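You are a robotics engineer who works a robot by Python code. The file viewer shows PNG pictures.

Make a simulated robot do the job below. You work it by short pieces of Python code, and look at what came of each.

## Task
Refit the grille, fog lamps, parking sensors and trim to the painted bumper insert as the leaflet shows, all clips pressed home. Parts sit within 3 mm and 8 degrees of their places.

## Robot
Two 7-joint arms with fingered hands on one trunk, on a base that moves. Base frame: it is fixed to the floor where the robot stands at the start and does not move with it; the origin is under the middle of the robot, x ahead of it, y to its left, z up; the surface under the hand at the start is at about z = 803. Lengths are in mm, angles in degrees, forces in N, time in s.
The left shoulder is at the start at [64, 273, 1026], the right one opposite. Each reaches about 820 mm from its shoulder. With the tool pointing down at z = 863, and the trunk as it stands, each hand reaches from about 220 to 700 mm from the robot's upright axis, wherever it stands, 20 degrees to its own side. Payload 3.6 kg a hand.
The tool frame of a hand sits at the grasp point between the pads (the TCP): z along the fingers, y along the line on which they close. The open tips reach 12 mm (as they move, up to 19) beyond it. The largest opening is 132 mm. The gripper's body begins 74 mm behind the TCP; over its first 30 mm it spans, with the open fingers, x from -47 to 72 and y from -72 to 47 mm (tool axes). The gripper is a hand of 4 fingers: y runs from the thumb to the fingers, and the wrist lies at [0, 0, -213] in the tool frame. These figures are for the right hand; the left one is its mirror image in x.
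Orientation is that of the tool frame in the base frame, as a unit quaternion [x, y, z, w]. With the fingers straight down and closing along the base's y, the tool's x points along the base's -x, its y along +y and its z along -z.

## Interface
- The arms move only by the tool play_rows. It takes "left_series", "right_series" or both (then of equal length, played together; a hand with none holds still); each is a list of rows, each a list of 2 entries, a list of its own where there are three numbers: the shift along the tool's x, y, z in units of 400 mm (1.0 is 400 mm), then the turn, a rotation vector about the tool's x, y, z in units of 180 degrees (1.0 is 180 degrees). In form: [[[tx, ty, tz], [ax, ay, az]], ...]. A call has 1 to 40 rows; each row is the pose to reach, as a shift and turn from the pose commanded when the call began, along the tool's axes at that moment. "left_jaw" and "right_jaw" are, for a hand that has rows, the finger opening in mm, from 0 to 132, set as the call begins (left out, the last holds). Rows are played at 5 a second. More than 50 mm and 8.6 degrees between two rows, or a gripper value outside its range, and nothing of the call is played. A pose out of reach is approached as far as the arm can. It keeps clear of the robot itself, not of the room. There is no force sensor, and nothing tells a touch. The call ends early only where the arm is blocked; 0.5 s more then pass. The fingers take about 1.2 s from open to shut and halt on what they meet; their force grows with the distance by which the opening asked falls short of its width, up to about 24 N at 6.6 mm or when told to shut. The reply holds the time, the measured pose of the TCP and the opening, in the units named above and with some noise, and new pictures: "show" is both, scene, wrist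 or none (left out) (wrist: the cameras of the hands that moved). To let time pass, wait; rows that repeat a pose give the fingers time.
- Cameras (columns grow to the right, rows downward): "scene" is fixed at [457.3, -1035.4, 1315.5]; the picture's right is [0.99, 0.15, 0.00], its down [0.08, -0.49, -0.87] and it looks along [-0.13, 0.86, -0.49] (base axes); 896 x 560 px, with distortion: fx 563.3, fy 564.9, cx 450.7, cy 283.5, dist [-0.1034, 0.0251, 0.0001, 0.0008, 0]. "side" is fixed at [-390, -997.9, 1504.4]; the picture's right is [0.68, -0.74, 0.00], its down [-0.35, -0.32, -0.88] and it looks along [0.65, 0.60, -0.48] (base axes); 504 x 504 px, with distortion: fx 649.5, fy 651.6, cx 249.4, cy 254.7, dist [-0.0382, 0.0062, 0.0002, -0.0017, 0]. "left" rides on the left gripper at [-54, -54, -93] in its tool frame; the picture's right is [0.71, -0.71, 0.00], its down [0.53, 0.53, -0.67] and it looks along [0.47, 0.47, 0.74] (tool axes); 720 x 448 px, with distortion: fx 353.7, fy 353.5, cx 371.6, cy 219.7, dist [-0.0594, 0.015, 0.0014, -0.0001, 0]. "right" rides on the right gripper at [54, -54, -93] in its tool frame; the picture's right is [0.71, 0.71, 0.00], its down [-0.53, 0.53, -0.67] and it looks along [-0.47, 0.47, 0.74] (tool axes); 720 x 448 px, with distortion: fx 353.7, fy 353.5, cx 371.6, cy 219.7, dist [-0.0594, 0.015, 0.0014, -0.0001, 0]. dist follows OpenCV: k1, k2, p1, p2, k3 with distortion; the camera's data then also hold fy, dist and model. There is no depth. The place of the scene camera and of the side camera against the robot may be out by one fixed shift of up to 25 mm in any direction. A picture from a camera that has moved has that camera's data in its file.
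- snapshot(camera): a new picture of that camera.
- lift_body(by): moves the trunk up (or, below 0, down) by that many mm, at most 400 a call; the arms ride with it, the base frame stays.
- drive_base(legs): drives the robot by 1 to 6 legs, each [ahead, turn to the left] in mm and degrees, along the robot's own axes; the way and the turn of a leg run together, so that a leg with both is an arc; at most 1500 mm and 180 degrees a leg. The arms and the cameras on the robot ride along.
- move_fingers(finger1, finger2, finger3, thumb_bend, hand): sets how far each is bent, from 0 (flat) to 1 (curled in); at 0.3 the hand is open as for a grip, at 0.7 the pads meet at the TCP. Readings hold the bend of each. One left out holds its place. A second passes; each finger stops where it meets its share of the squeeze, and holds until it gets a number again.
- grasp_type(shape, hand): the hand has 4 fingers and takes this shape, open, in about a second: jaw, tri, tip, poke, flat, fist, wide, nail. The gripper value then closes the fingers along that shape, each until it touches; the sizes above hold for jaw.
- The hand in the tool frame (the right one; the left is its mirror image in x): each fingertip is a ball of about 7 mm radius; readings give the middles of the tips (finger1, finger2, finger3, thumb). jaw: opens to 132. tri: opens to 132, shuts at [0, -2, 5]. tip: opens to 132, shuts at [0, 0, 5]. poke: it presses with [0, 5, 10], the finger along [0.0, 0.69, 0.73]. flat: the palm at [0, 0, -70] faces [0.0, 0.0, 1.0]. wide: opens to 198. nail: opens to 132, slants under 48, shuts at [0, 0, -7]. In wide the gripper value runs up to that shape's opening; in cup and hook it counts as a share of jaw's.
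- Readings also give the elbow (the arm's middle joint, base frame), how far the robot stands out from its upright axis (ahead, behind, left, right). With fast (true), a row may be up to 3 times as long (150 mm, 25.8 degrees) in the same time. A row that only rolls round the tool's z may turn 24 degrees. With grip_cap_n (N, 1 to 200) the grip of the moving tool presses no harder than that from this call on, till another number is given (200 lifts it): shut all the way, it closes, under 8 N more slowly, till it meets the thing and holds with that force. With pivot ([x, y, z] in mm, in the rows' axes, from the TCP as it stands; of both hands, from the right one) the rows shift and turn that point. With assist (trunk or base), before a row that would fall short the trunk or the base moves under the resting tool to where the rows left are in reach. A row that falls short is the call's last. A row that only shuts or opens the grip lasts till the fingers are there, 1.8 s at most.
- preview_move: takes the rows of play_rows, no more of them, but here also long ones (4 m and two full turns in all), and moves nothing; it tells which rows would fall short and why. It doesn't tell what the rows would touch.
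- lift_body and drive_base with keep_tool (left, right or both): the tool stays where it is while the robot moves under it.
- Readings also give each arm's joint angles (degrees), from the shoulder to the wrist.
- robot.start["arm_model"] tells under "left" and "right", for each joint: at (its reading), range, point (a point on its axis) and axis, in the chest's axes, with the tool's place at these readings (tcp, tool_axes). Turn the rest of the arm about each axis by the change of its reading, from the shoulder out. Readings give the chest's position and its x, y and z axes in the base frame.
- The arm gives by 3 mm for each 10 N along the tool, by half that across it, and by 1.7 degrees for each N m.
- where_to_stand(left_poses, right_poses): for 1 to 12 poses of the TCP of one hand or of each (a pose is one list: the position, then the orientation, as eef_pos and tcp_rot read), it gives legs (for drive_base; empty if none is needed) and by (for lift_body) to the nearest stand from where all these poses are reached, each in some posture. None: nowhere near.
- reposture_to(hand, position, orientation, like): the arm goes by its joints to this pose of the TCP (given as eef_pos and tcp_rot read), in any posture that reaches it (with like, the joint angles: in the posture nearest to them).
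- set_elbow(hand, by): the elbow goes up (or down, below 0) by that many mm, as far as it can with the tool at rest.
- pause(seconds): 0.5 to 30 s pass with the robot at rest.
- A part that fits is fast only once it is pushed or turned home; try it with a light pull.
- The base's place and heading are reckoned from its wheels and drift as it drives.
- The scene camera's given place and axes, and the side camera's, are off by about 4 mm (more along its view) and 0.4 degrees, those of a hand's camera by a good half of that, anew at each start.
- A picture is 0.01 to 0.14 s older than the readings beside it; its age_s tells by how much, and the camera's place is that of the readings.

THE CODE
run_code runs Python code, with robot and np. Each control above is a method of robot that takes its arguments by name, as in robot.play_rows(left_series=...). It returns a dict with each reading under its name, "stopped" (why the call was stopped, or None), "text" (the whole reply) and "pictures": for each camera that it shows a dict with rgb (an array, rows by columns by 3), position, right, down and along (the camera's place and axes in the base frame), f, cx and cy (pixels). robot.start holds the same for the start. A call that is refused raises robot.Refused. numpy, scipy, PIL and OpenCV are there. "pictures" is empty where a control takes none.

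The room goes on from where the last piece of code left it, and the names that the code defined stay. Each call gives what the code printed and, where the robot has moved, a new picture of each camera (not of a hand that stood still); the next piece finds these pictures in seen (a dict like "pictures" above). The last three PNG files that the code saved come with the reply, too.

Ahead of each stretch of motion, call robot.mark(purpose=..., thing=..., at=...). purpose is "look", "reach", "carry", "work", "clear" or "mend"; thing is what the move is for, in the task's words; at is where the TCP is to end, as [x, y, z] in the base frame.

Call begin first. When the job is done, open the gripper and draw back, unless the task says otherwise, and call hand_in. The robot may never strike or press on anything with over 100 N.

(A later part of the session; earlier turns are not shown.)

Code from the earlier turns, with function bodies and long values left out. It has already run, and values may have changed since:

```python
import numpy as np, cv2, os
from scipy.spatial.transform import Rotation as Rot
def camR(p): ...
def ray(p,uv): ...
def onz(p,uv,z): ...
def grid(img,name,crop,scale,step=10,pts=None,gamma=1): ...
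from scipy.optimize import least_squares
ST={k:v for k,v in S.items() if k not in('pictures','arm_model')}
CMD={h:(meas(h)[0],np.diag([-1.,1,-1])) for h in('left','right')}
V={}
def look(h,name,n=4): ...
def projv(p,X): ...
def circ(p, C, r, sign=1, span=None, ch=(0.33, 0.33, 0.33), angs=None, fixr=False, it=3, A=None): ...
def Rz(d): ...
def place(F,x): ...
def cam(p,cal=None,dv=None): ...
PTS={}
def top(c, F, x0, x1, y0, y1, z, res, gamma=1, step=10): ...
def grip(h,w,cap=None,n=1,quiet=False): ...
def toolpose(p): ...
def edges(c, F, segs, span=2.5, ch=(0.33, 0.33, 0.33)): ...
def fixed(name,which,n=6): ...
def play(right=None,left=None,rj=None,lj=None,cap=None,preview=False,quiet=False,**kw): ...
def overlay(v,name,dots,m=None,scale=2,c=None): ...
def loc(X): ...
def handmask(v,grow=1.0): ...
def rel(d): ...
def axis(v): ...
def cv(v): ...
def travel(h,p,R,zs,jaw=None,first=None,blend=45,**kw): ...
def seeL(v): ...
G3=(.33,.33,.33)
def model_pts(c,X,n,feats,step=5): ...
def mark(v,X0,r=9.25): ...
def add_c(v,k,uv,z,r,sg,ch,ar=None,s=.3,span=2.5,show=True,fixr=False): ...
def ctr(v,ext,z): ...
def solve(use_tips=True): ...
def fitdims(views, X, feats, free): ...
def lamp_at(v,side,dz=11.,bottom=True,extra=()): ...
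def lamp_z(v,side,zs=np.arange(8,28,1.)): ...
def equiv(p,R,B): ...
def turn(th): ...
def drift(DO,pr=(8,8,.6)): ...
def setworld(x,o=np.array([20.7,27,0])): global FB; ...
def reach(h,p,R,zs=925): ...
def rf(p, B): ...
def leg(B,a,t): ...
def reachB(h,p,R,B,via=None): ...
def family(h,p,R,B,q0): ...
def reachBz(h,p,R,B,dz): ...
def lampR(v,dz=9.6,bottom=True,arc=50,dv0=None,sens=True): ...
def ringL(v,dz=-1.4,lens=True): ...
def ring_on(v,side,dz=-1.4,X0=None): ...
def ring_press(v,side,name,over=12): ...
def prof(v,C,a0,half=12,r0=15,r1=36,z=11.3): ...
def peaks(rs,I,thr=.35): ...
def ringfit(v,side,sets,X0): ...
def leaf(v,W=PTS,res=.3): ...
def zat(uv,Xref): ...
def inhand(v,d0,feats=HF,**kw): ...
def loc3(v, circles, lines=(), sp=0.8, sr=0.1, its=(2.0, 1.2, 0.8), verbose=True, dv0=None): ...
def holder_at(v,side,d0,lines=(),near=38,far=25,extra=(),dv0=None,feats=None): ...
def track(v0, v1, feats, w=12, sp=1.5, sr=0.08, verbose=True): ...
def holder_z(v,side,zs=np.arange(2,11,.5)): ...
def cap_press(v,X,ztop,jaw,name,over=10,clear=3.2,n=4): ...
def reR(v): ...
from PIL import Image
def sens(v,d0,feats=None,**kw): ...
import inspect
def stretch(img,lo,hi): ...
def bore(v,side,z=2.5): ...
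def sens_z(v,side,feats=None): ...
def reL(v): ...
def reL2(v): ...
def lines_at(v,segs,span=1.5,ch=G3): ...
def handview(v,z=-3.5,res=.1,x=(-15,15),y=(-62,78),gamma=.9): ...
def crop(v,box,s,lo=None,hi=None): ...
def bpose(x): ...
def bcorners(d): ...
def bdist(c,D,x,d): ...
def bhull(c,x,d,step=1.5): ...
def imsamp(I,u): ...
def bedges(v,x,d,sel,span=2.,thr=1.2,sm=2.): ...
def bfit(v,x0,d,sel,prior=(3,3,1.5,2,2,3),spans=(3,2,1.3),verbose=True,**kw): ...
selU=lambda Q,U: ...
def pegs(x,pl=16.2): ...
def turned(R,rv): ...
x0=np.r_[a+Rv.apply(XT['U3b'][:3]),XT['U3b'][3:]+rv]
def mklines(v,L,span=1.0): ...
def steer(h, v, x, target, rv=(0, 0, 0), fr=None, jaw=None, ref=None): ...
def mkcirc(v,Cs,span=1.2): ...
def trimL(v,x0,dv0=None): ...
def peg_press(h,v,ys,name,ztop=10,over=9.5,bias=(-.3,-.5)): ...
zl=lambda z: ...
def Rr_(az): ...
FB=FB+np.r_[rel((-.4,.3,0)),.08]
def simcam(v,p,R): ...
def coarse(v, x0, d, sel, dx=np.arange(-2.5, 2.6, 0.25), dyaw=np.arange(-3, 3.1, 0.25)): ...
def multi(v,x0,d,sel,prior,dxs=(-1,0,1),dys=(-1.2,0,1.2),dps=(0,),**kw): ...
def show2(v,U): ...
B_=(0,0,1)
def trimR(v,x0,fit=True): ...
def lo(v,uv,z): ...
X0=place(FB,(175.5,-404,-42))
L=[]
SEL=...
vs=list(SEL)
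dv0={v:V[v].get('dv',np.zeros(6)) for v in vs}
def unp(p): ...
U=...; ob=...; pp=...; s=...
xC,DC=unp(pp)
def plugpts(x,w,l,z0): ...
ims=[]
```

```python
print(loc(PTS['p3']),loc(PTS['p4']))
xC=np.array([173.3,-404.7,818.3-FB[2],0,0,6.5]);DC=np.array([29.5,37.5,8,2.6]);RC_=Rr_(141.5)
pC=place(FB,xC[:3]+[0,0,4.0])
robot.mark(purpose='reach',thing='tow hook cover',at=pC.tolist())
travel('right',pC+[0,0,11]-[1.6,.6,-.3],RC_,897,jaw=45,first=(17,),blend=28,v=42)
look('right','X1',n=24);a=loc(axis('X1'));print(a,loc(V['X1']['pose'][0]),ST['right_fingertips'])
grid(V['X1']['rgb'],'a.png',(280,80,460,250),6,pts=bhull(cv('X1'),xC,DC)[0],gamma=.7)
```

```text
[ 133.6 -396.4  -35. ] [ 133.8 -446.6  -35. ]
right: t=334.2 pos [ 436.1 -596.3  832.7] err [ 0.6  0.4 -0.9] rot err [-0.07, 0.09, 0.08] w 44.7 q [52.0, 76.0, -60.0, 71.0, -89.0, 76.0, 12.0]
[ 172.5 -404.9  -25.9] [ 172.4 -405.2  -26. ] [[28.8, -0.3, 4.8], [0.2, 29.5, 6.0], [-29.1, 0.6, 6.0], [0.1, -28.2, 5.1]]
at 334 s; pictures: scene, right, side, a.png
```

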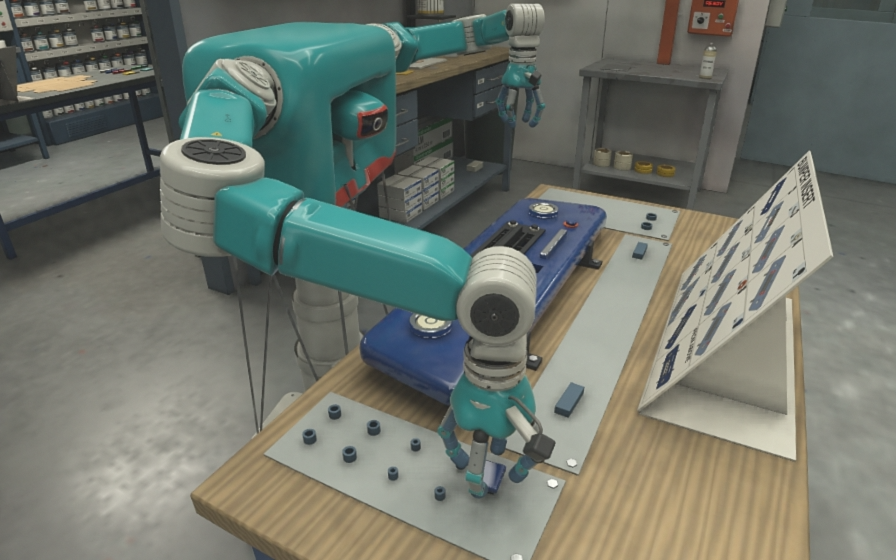

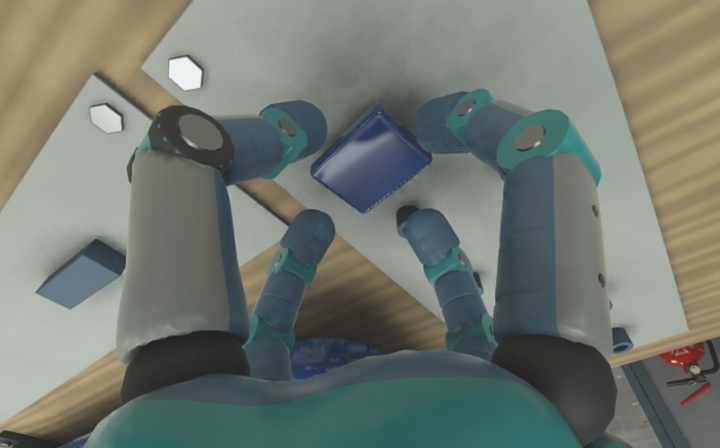

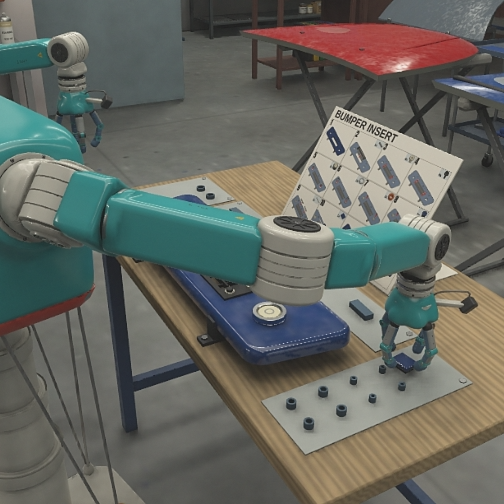

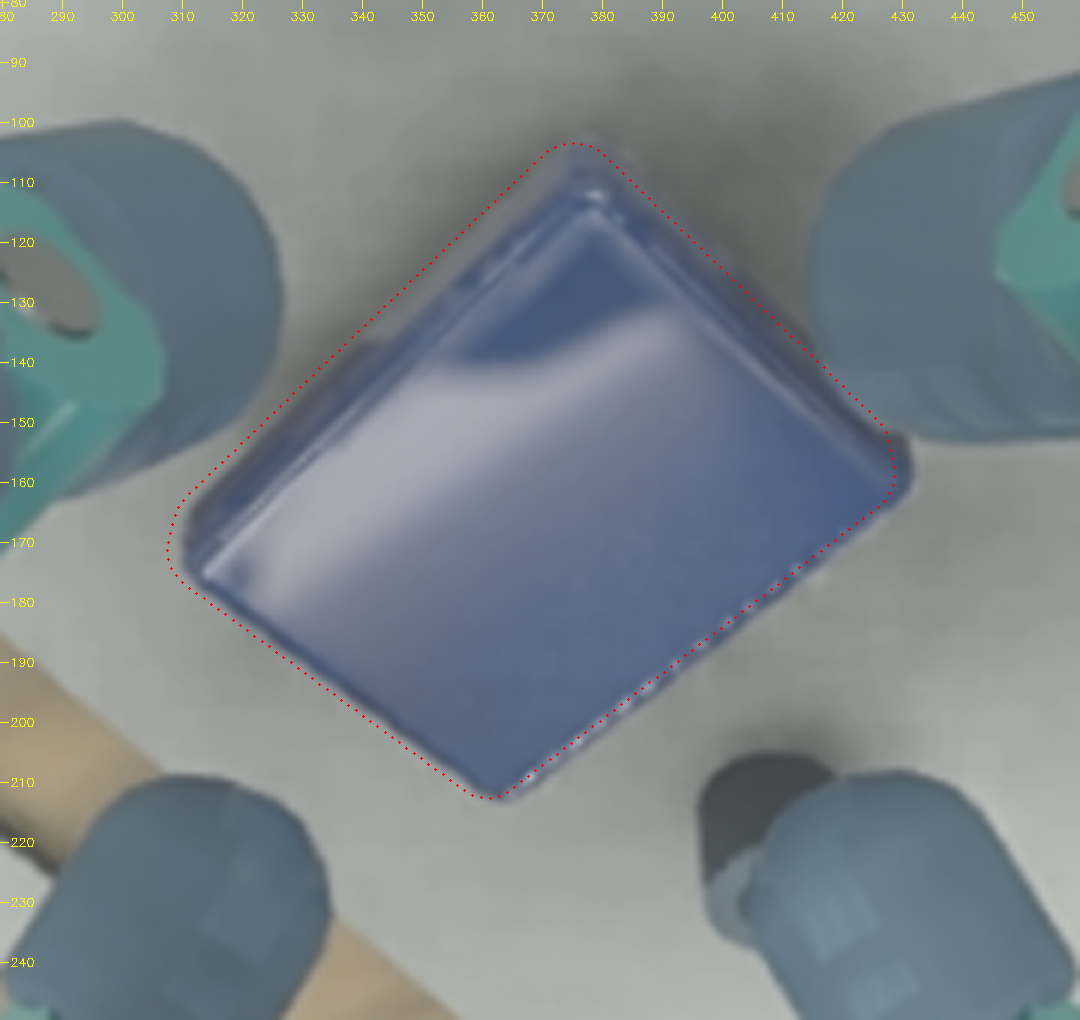

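```python
selX1=lambda Q,U:~((U[:,0]>410)&(U[:,1]<154))
def dimfit(views,x0,d0,spans=(3,2,1.5,1.2),pz=.3,pd=(1,1,1,.6)):
    p=np.r_[x0[[0,1,2,5]],d0,np.zeros(3*(len(views)-1))]
    sh=lambda p,i:np.r_[np.zeros(3) if i==0 else p[5+3*i:8+3*i],0,0,0]
    for sp in spans:
        x_,d_=unp(p);ob=[bedges(v,x_+sh(p,i),d_,sel,sp,sm=1.5)[0] for i,(v,sel) in enumerate(views)];Ds=[ray(cv(v),U) for (v,_),U in zip(views,ob)]
        def f(p):
            x_,d_=unp(p);return np.r_[np.concatenate([bdist(cv(v),D,x_+sh(p,i),d_)/.1 for i,((v,_),D) in enumerate(zip(views,Ds))]),p[8:]/.7*2,(p[2]-x0[2])/pz*2,(p[4:8]-d0)/pd*2]
        s=least_squares(f,p,loss='cauchy');p=s.x
    dimfit.U=ob;print(np.round(p,2).tolist(),'mad',np.round(np.median(abs(s.fun))*.1,3));return unp(p)
x1,d1=dimfit([('X1',selX1)],xC+[-.6,-.7,0,0,0,0],DC)
print('in hand',np.round(x1[:3]-a,2),'yaw of hand',np.round(np.degrees(Rot.from_matrix(toolpose('X1')[1]@Rr_(135).T).as_rotvec()),2))
grid(V['X1']['rgb'],'a.png',(280,80,460,250),6,pts=dimfit.U[0],gamma=.7)
c=cv('X1');Cs,r=circ(c,place(FB,(133.6,-396.4,-56)),5.5,sign=1,span=2,angs=np.degrees(np.arctan2(*(c['position']-PTS['p3'])[1::-1]))+np.arange(-20,80,4.));print(loc(Cs),r)
```

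```text
[172.57, -405.34, -40.39, 7.13, 30.31, 38.08, 8.2, 3.15] mad 0.038
in hand [  0.1  -0.4 -14.5] yaw of hand [-0.1  0.1  6.5]
[ 134.2 -397.1  -56. ] 5.3807683781505204
at 334 s; pictures: a.png
```

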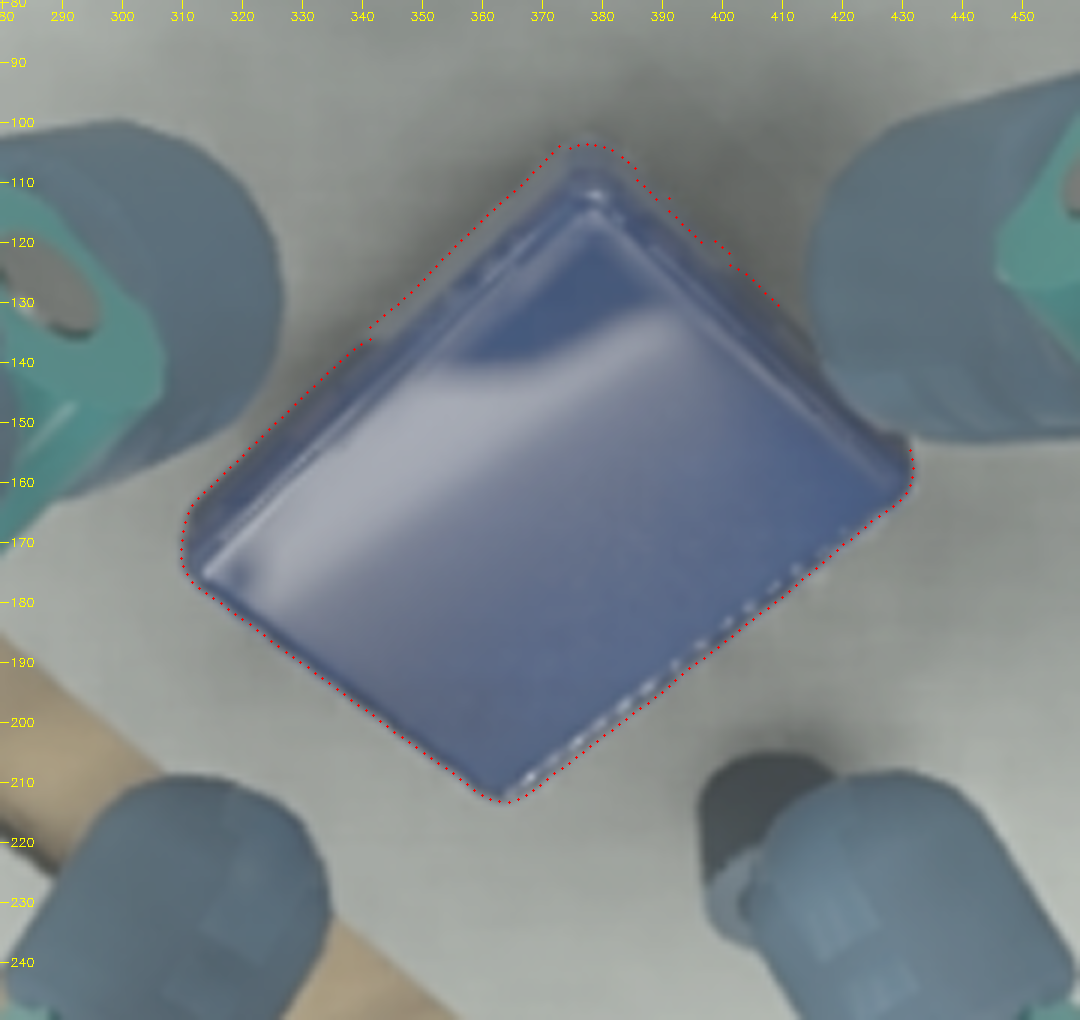

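```python
p0,R0=CMD['right'];R1=turned(R0,(0,0,.6));d=rel((.2,-.3,-10.7))
play(right=[(p0+np.r_[d[:2],d[2]*f],R1) for f in(.35,.75,1)])
look('right','X2',n=16);a=loc(axis('X2'))
def selH(v,grow=1.):
    m=handmask(v,grow);return lambda Q,U:m[np.clip(U[:,1].astype(int),0,447),np.clip(U[:,0].astype(int),0,719)]==0
x2=bfit('X2',x1,d1,selH('X2',.95),prior=(2,2,1,.1,.1,2),spans=(3,2,1.3),sm=1.5);print('in hand',np.round(x2[:3]-a,2))
grid(V['X2']['rgb'],'b.png',(280,90,460,260),6,pts=bfit.U,gamma=.7)
if np.hypot(*(x2[:2]-a[:2]))<1.6 and -5.2<x2[2]-a[2]<-2.6:
    grip('right',0,cap=4)
    look('right','X3',n=16);a=loc(axis('X3'));print(ST['right_fingertips'])
    x3=bfit('X3',x2,d1,selH('X3',.95),prior=(2,2,1.5,2,2,2),spans=(4,3,2,1.3),sm=1.5);print('in hand',np.round(x3[:3]-a,2))
    grid(V['X3']['rgb'],'a.png',(280,90,460,260),6,pts=bfit.U,gamma=.7)
```

```text
right: t=335.1 pos [ 437.1 -595.9  821.1] err [ 1.5  1.1 -1.8] rot err [-0.14, -0.56, -0.11] w 44.7 q [51.0, 75.0, -61.0, 70.0, -90.0, 75.0, 11.0]
X2 [171.64, -404.68, -41.34, 0.3, 0.19, 7.2] n 224 mad 0.045 sd [0.09, 0.07, 0.2, 0.33, 0.33, 0.16]
in hand [-1.  -0.1 -3.5]
right: t=336.4 pos [ 437.  -596.1  821.3] err [ 1.4  0.9 -1.6] rot err [-0.14, -0.56, -0.11] w 27.6 q [51.0, 75.0, -61.0, 70.0, -90.0, 75.0, 11.0]
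[[24.3, 0.1, 5.6], [-0.3, 20.2, 6.0], [-24.0, -0.2, 5.9], [0.5, -20.2, 5.9]]
X3 [172.19, -405.23, -40.81, 1.12, -1.04, 6.83] n 102 mad 0.038 sd [0.15, 0.14, 0.31, 0.42, 0.48, 0.19]
in hand [-0.5 -0.4 -3.2]
at 336 s; pictures: scene, right, side, b.png, a.png
```

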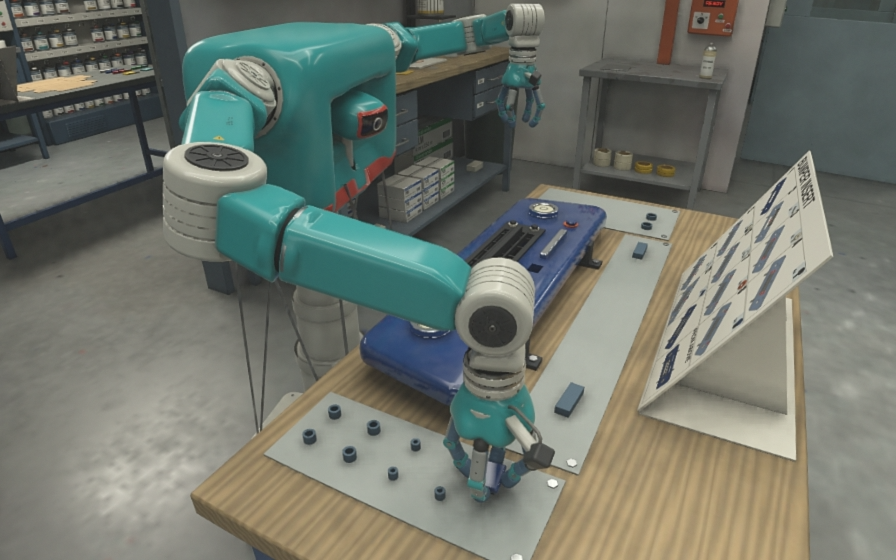

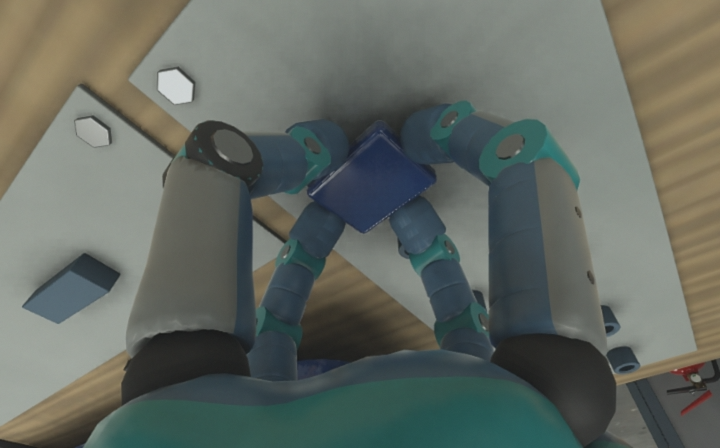

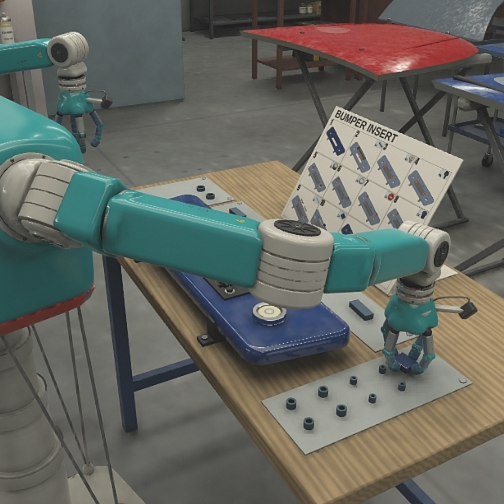

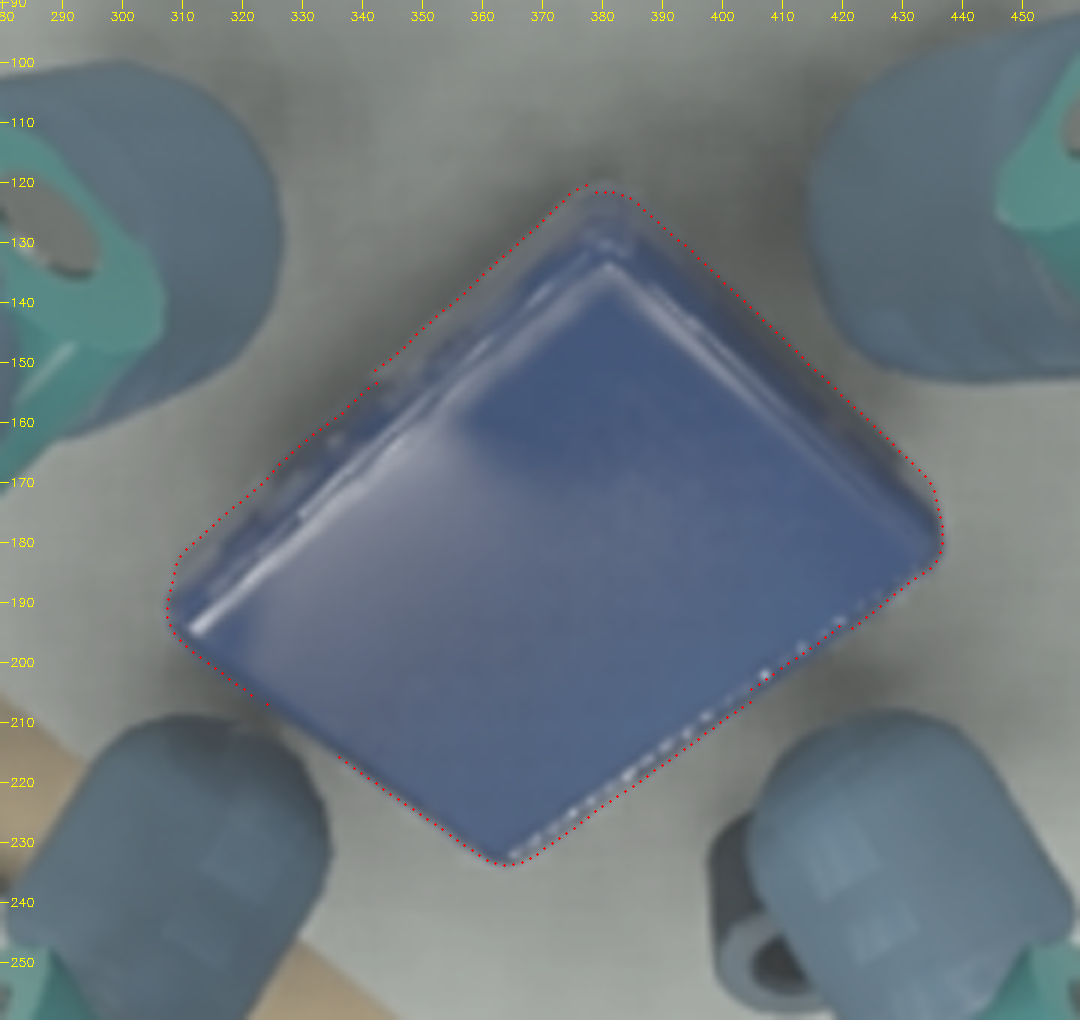

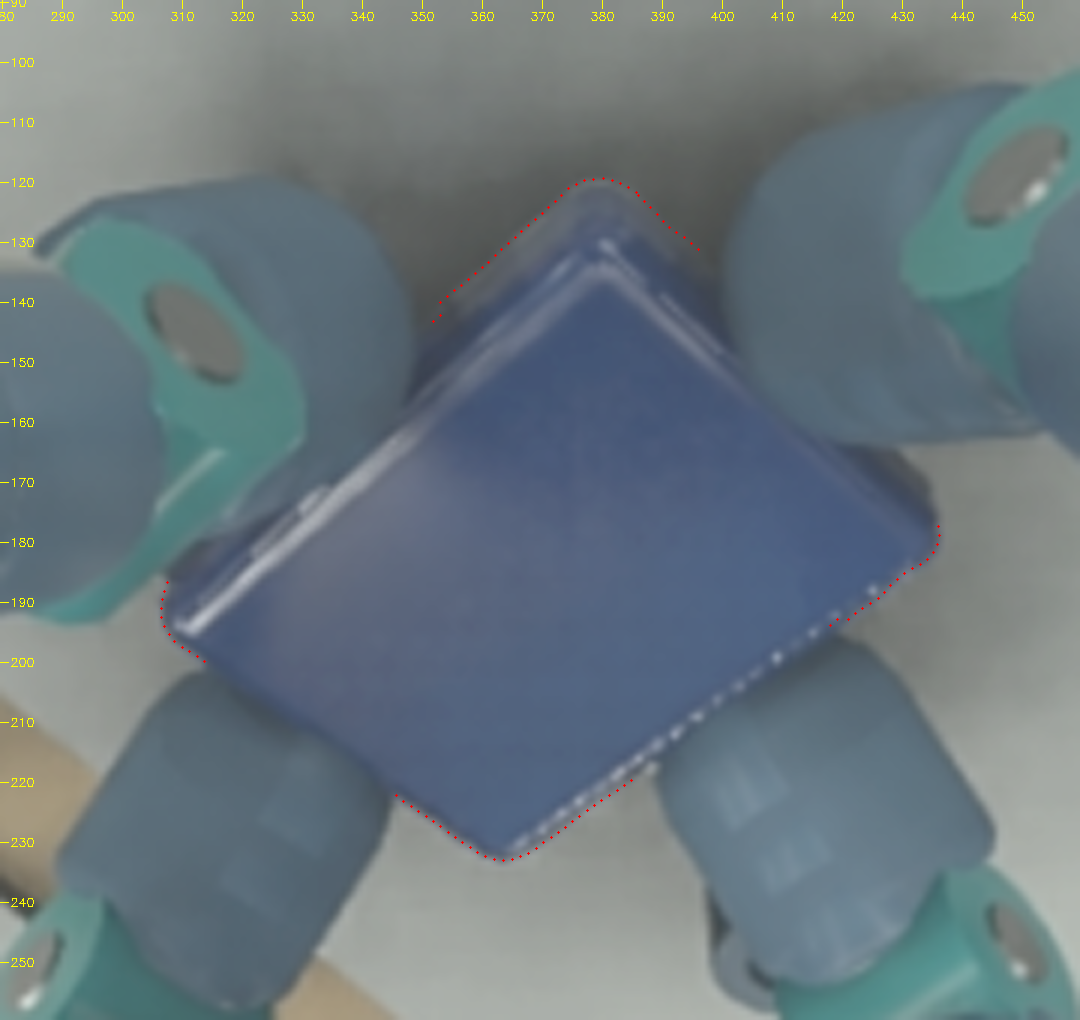

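```python
sH=selH('X3',.95)
xb,d2=dimfit([('X2',selH('X2',.95)),('X1',selX1)],x2*[1,1,1,0,0,1],d1,spans=(1.5,1.2))
xb2=bfit('X2',xb,d2,sH,prior=(2,2,1.5,2,2,2),spans=(2,1.3),sm=1.5);x3=bfit('X3',x3,d2,sH,prior=(2,2,1.5,2,2,2),spans=(2,1.3),sm=1.5)
a=loc(axis('X3'));xh=x3-np.r_[a,0,0,0];print(np.round(xh,2))
PL=15.6
rv=np.array([0,0,-xh[5]]);RP=turned(CMD['right'][1],rv);o=Rot.from_rotvec(np.radians(rv)).apply(xh[:3])
p=place(FB,np.array([74,0,11+PL])-o)
robot.mark(purpose='carry',thing='tow hook cover',at=place(FB,(74,0,15)).tolist())
travel('right',p-[1.7,1.2,-.2],RP,908,first=(3,10,24),blend=25,v=42)
look('right','X4',n=24);print(loc(toolpose('X4')[0]),loc(V['X4']['pose'][0]),ST['right_fingertips'])
tw=plugpts(np.array([74,0,0,0,0,0.]),20.8,28.4,0);gl=np.array([(x_,y,4.8) for y in np.arange(-100,152,4.) for x_ in(39.85,30.2)])
overlay('X4','b.png',place(FB,np.r_[tw,gl]))
grid(V['X4']['rgb'],'a.png',(280,80,460,250),6,pts=projv(cam('X4'),place(FB,tw)),gamma=.6)
```

```text
[171.53, -404.59, -41.31, 7.16, 30.4, 38.2, 8.51, 3.33, 0.89, -0.64, 0.76] mad 0.041
X2 [171.53, -404.51, -41.43, -0.12, 0.35, 7.18] n 103 mad 0.024 sd [0.13, 0.12, 0.25, 0.4, 0.42, 0.17]
X3 [172.09, -405.16, -40.83, 1.05, -1.18, 6.83] n 99 mad 0.042 sd [0.15, 0.15, 0.32, 0.41, 0.56, 0.2]
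[-0.6 -0.3 -3.3  1.1 -1.2  6.8]
right: t=340.4 pos [ 474.  -182.   889.1] err [1.8 0.1 0.3] rot err [-0.08, -0.48, 0.25] w 27.7 q [76.0, 41.0, -68.0, 95.0, -98.0, 90.0, 80.0]
[75.1 -0.4 29.6] [75.  -0.8 30.4] [[24.3, 0.1, 5.6], [-0.3, 20.2, 6.0], [-22.4, -0.2, 5.7], [-0.2, -18.9, 5.6]]
at 340 s; pictures: scene, right, side, b.png, a.png
```

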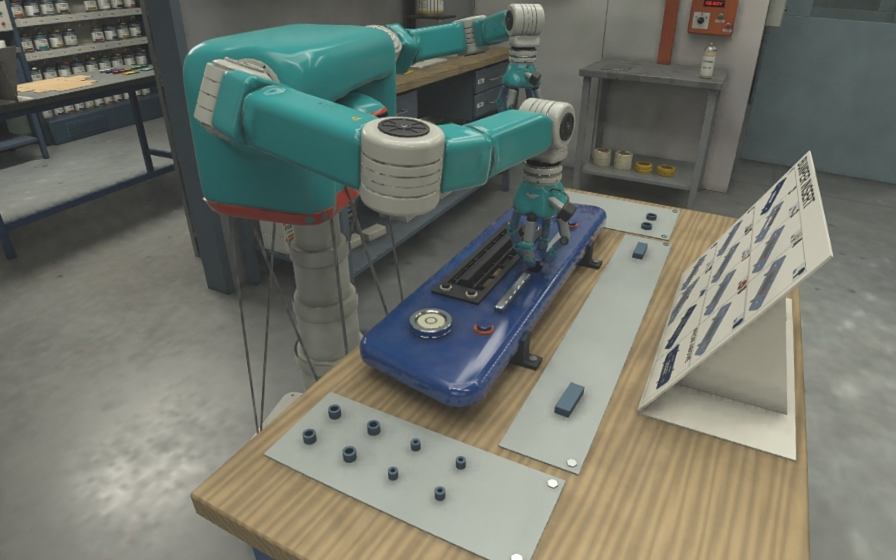

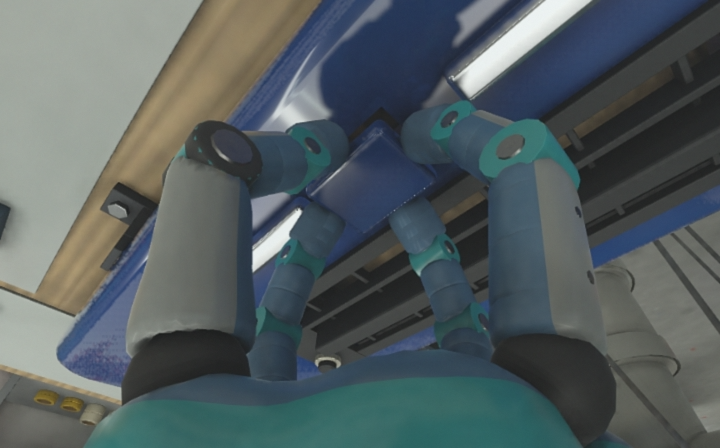

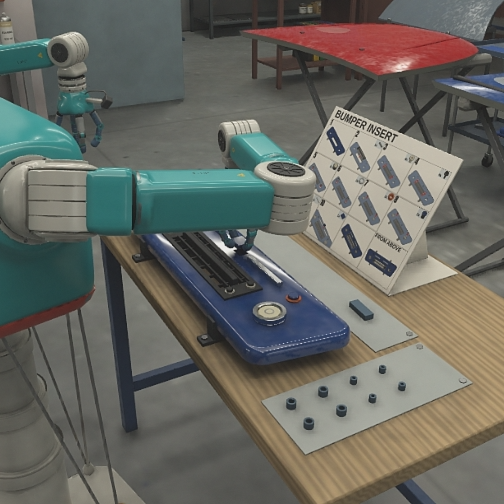

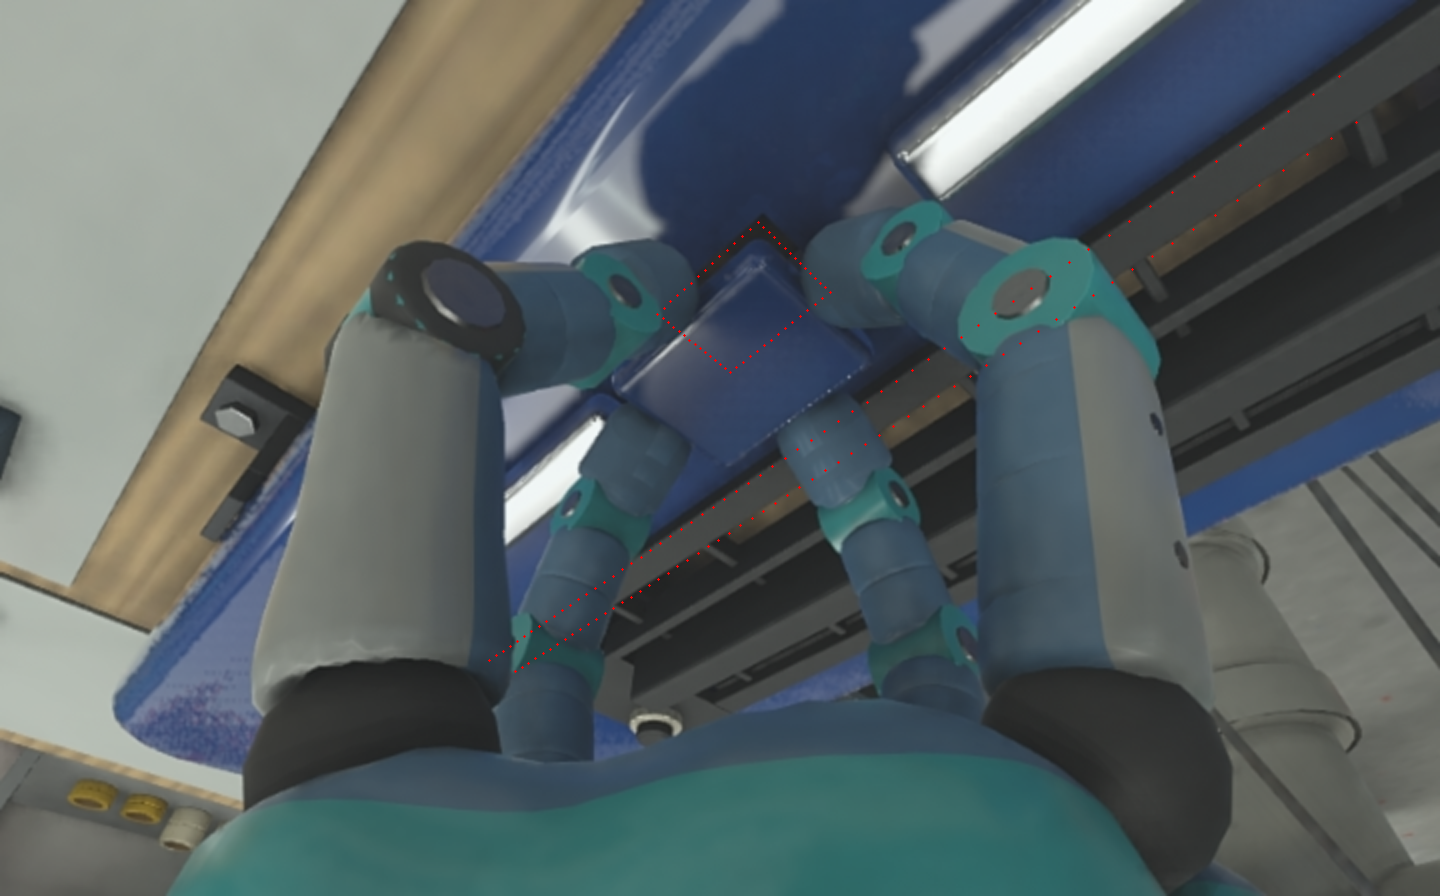

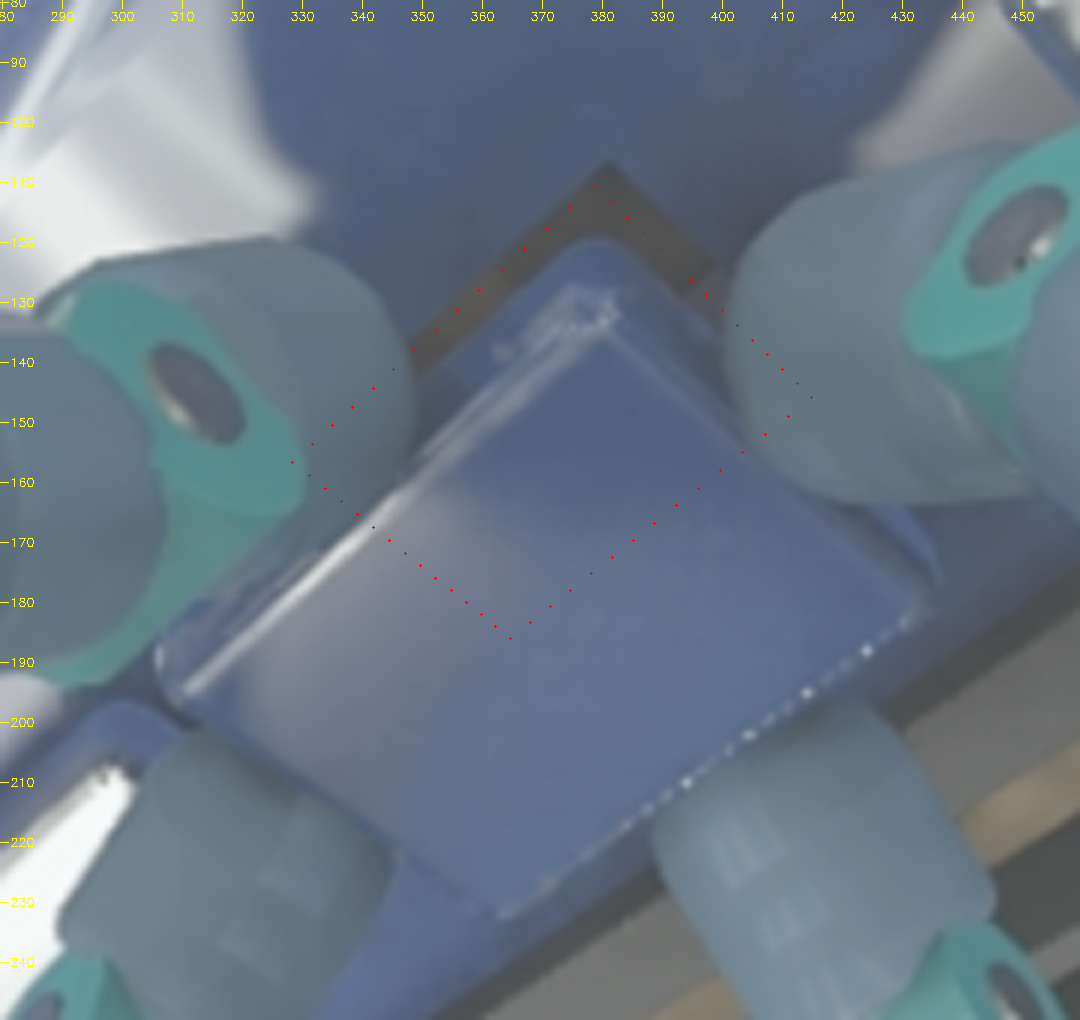

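```python
TE=[((84.4,-12.5,0),(84.4,-2,0),(1,0,0),1,B_),((77.5,-14.2,0),(83.2,-14.2,0),(0,-1,0),1,B_)]
GC0=[((39.85,-78,4.8),(39.85,-36,4.8),(1,0,0),-1,G3),((39.85,26,4.8),(39.85,56,4.8),(1,0,0),-1,G3),((30.1,-55,4.8),(30.1,-30,4.8),(-1,0,0),1,(1,0,-.5)),((-39.9,-35,4.8),(-39.9,12,4.8),(-1,0,0),1,(-.5,0,1)),((-39.9,70,4.8),(-39.9,85,4.8),(-1,0,0),1,(-.5,0,1))]
loc3('X4',[],TE+GC0[:4],its=(3,2,1.2,1),sp=1.5,sr=.15);a=loc(axis('X4'));print(a);U=loc3.U
Image.fromarray(top(cv('X4'),FB,-45,100,-90,150,4.8,.16,gamma=.55)).save('b.png')
mklines('X4',TE+GC0[:4])
x0=np.r_[a+Rot.from_rotvec(np.radians(rv)).apply(xh[:3]),Rot.from_rotvec(np.radians(rv)).apply(xh[3:]*[1,1,0])]
x4=bfit('X4',x0,d2,sH,prior=(2,2,1,1.5,1.5,2),spans=(1.5,1.3),sm=1.5);print(np.round(x4-np.r_[a,0,0,0],2),np.round(x0-np.r_[a,0,0,0],2))
grid(V['X4']['rgb'],'a.png',(280,80,460,250),6,pts=np.r_[bfit.U,U],gamma=.6)
```

```text
Traceback (most recent call last):
  File "code244", line 3, in <module>
    loc3('X4',[],TE+GC0[:4],its=(3,2,1.2,1),sp=1.5,sr=.15);a=loc(axis('X4'));print(a);U=loc3.U
    ~~~~^^^^^^^^^^^^^^^^^^^^^^^^^^^^^^^^^^^^^^^^^^^^^^^^^^
  File "code167", line 17, in loc3
    dv=least_squares(f,dv,loss='soft_l1',f_scale=.7).x
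       ~~~~~~~~~~~~~^^^^^^^^^^^^^^^^^^^^^^^^^^^^^^^^
ValueError: Residuals are not finite in the initial point.
at 340 s; pictures: none, as the robot has not moved
```

```python
Image.fromarray(top(cv('X4'),FB,-45,100,-90,150,4.8,.16,gamma=.55)).save('b.png')
for L in TE+GC0:
    p0,p1,nr=map(np.array,L[:3]);Ls=np.linspace(p0,p1,5);print(np.round(p0,1),np.round(edges(cv('X4'),FB,[(a,b,nr,L[3]) for a,b in zip(Ls[:-1],Ls[1:])],span=2.5,ch=L[4]),2))
```

```text
[ 84.4 -12.5   0. ] [0.7 0.7 0.7 0.8]
[ 77.5 -14.2   0. ] [1.9 1.9 1.9 1.9]
[ 39.8 -78.    4.8] [ 0.6  0.6  1.3 -2.4]
[39.8 26.   4.8] [0.7 0.7 0.7 0.7]
[ 30.1 -55.    4.8] [ 2.2  2.1 -1.9 -2.3]
[-39.9 -35.    4.8] [ 1.4  nan -0.9  nan]
[-39.9  70.    4.8] [-0.9 -1.  -0.9 -0.8]
at 340 s; pictures: b.png
```

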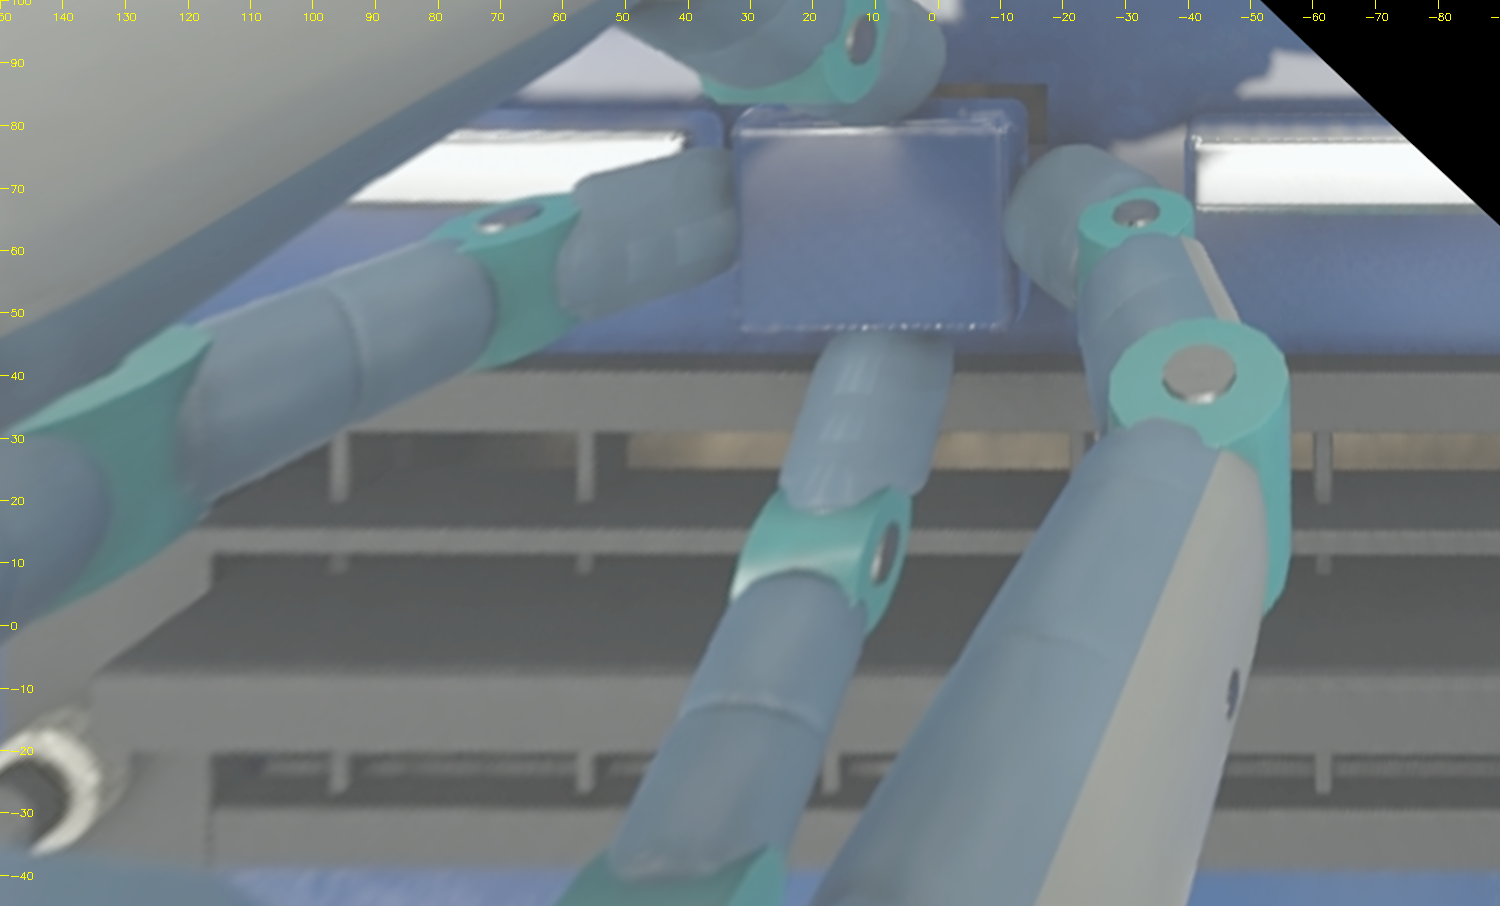

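```python
GC0=[((39.85,-88,4.8),(39.85,-62,4.8),(1,0,0),-1,G3),((39.85,26,4.8),(39.85,56,4.8),(1,0,0),-1,G3),((30.2,-88,4.8),(30.2,-65,4.8),(-1,0,0),1,(1,0,-.5)),((30.2,27,4.8),(30.2,46,4.8),(-1,0,0),1,(1,0,-.5)),
     ((-39.9,-85,4.8),(-39.9,-48,4.8),(-1,0,0),1,(-.5,0,1)),((-39.9,66,4.8),(-39.9,100,4.8),(-1,0,0),1,(-.5,0,1)),
     ((23,-60.9,4.8),(29,-60.9,4.8),(0,-1,0),0,G3),((22,60.3,4.8),(29,60.3,4.8),(0,1,0),-1,G3),((22,99.7,4.8),(29,99.7,4.8),(0,1,0),-1,G3)]
dv=np.r_[camR(cam('X4')).T@rel((-.7,1.9,0)),0,0,0]
loc3('X4',[],TE+GC0[:6],its=(2,1.2,1),sp=1.5,sr=.15,dv0=dv);a=loc(axis('X4'));print(a);U=loc3.U
GC1=mklines('X4',GC0);mklines('X4',TE)
x0=np.r_[a+Rot.from_rotvec(np.radians(rv)).apply(xh[:3]),Rot.from_rotvec(np.radians(rv)).apply(xh[3:]*[1,1,0])]
x4=bfit('X4',x0,d2,sH,prior=(2,2,1,1.5,1.5,2),spans=(1.5,1.3),sm=1.5);print(np.round(x4-np.r_[a,0,0,0],2),np.round(x0-np.r_[a,0,0,0],2))
grid(V['X4']['rgb'],'a.png',(280,80,460,250),6,pts=np.r_[bfit.U,U],gamma=.6)
# the cover as it was seen at the grip, carried along with the camera
def carried(v0,x,v1):
    c0,c1=cv(v0),cv(v1);P,R=bpose(x);Q=camR(c1)@camR(c0).T;P1=c1['position']+Q@(P-c0['position'])
    return np.r_[loc(P1),np.degrees(Rot.from_matrix(Rz(FB[3]).T@Q@R).as_rotvec())]
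def foot(x): return x[:3]+Rot.from_rotvec(np.radians(x[3:])).apply([0,0,-PL])
for nm,xx in(('fit',x4),('carried',carried('X3',x3,'X4')),('carried, level at grip',carried('X3',bfit('X3',x3*[1,1,1,0,0,1],d2,sH,prior=(2,2,1.5,.02,.02,2),spans=(2,1.3),sm=1.5),'X4'))):
    print(nm,np.round(xx,2).tolist(),'foot',np.round(foot(xx),2).tolist())
```

```text
X4 dv [-0.57, 1.74, -0.29] [-0.12, -0.01, -0.02] [(4, 0.03, 0.02), (4, 0.01, 0.01), (4, 0.04, 0.01), (4, -0.02, 0.01), (4, 0.06, 0.01), (4, 0.0, 0.04), (4, -0.01, 0.02), (4, -0.0, 0.0)]
[74.4  1.5 29.4]
[39.8, -88.0, 4.8] [1.0, 0.0, 0.0] [0.05, 0.07]
[39.8, 26.0, 4.8] [1.0, 0.0, 0.0] [-0.0, 0.02]
[30.2, -88.0, 4.8] [-1.0, 0.0, 0.0] [0.07, 0.03]
[30.2, 27.0, 4.8] [-1.0, 0.0, 0.0] [-0.01, 0.26]
[-39.9, -85.0, 4.8] [-1.0, 0.0, 0.0] [-0.0, 0.0]
[-39.9, 66.0, 4.8] [-1.0, 0.0, 0.0] [-0.0, -0.03]
[23.0, -60.9, 4.8] [0.0, -1.0, 0.0] [-0.16, 0.42]
[22.0, 60.3, 4.8] [0.0, 1.0, 0.0] [-0.69, -0.71]
[22.0, 99.7, 4.8] [0.0, 1.0, 0.0] [-0.64, -0.66]
[84.4, -12.5, 0.0] [1.0, 0.0, 0.0] [0.03, 0.02]
[77.5, -14.2, 0.0] [0.0, -1.0, 0.0] [0.01, 0.02]
X4 [73.76, 1.71, 25.53, 2.43, -1.47, -0.82] n 99 mad 0.033 sd [0.11, 0.14, 0.26, 0.38, 0.47, 0.24]
[-0.6  0.2 -3.9  2.4 -1.5 -0.8] [-0.6 -0.3 -3.3  0.9 -1.3  0. ]
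X3 [172.16, -404.98, -40.9, 0.01, -0.0, 6.98] n 97 mad 0.072 sd [0.13, 0.11, 0.21, 0.05, 0.04, 0.21]
fit [73.76, 1.71, 25.53, 2.43, -1.47, -0.82] foot [74.17, 2.36, 9.94]
carried [73.75, 1.24, 26.14, 1.29, -1.04, 0.17] foot [74.04, 1.59, 10.54]
carried, level at grip [73.85, 1.41, 26.07, 0.33, 0.19, 0.32] foot [73.8, 1.5, 10.47]
at 340 s; pictures: a.png
```

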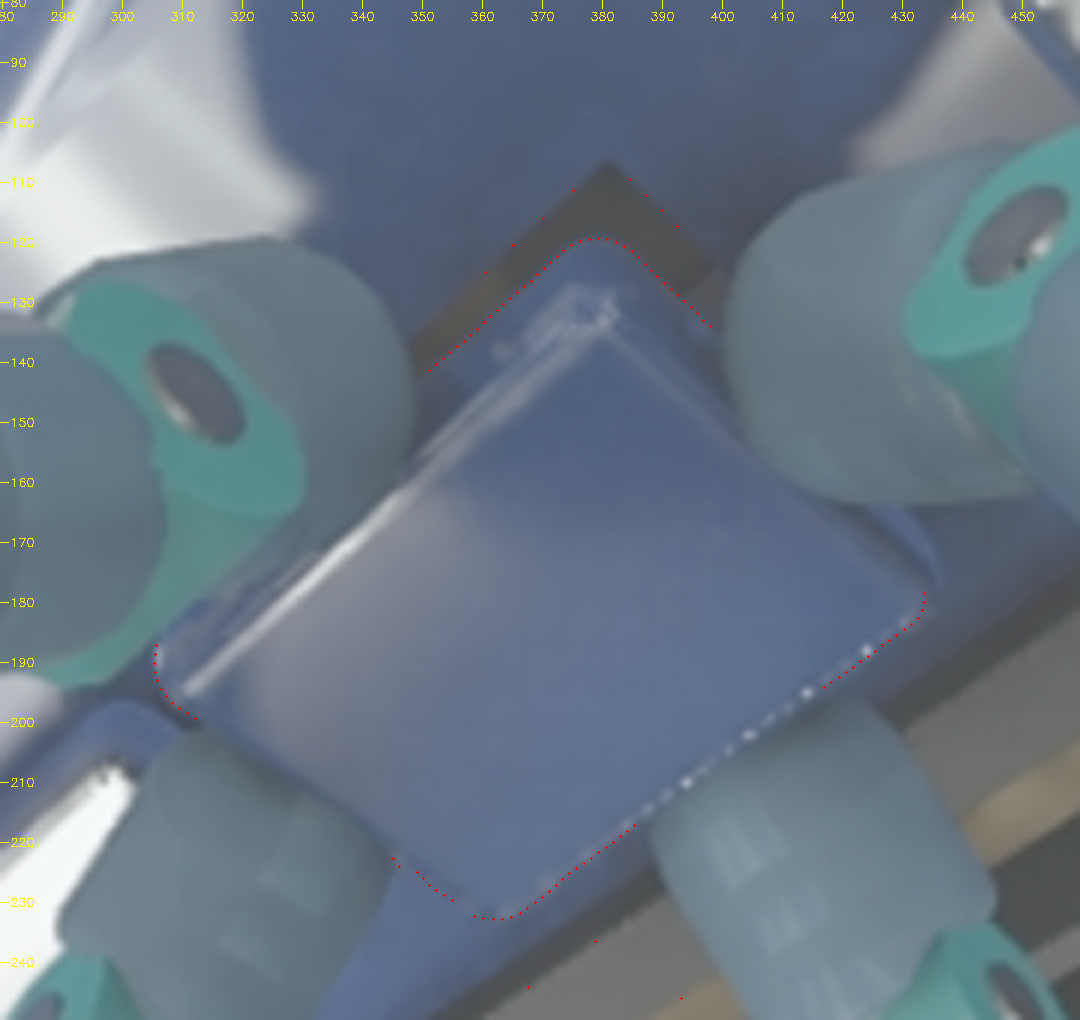

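```python
x3m=(x3+bfit('X3',x3*[1,1,1,0,0,1],d2,sH,prior=(2,2,1.5,.02,.02,2),spans=(2,1.3),sm=1.5,verbose=False))/2
xx=carried('X3',x3m,'X4');print(np.round(xx,2),np.round(foot(xx),2))
steer('right','X4',xx,(74,0,1.8),rv=(-.5,.3,-.25),ref=foot(xx),fr=[(.7,.3),(1,.7),(1,1)])
look('right','X5',n=24)
def covR(v):
    L=[GC1[i] for i in(0,1,2,3,4,5,7,8)];c=cv('X4');m=handmask(v,1.0);Ls=[]
    for l in L:
        P=np.linspace(l[0],l[1],24);u=projv(cam(v),place(FB,P));ok=(m[np.clip(u[:,1].astype(int),0,447),np.clip(u[:,0].astype(int),0,719)]==0)&(u[:,0]<712)&(u[:,1]>5)
        if ok.sum()>=10: i=np.where(ok)[0];Ls.append((tuple(P[i[0]]),tuple(P[i[-1]]))+l[2:])
    d0=np.r_[camR(cam(v)).T@rel((-.3,1.,0)),V['X4']['dv'][3:]]
    loc3(v,[],Ls,its=(2.2,1.5,1),sp=2,sr=.15,dv0=d0);a=loc(axis(v));xx=carried('X3',x3m,v);print('axis',np.round(a,2).tolist(),'cover',np.round(xx,2).tolist(),'foot',np.round(foot(xx)-[74,0,0],2).tolist())
    Image.fromarray(top(cv(v),FB,-45,100,-90,150,4.8,.2,gamma=.55)).save('b.png')
    grid(V[v]['rgb'],'a.png',(280,80,460,250),6,pts=np.r_[bhull(cv(v),xx,d2,3)[0],projv(cv(v),place(FB,tw))[:30]],gamma=.6);return xx
xx=covR('X5')
```

```text
[73.8  1.3 26.1  0.8 -0.4  0.2] [73.9  1.6 10.5]
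move [0.18, -1.38, -8.71]
right: t=341.3 pos [ 472.9 -182.3  880. ] err [ 1.   1.2 -0.1] rot err [0.31, -0.35, -0.23] w 27.1 q [75.0, 41.0, -68.0, 94.0, -98.0, 90.0, 80.0]
X5 dv [-0.16, 3.9, -0.19] [-0.05, -0.05, -0.12] [(4, 0.03, 0.02), (4, -0.01, 0.01), (4, 0.03, 0.04), (4, -0.09, 0.08), (4, 0.02, 0.01), (4, -0.01, 0.04)]
axis [74.99, -0.3, 21.71] cover [74.4, -0.47, 18.41, 0.49, -0.01, -0.21] foot [0.4, -0.34, 2.81]
at 341 s; pictures: scene, right, side, b.png, a.png
```

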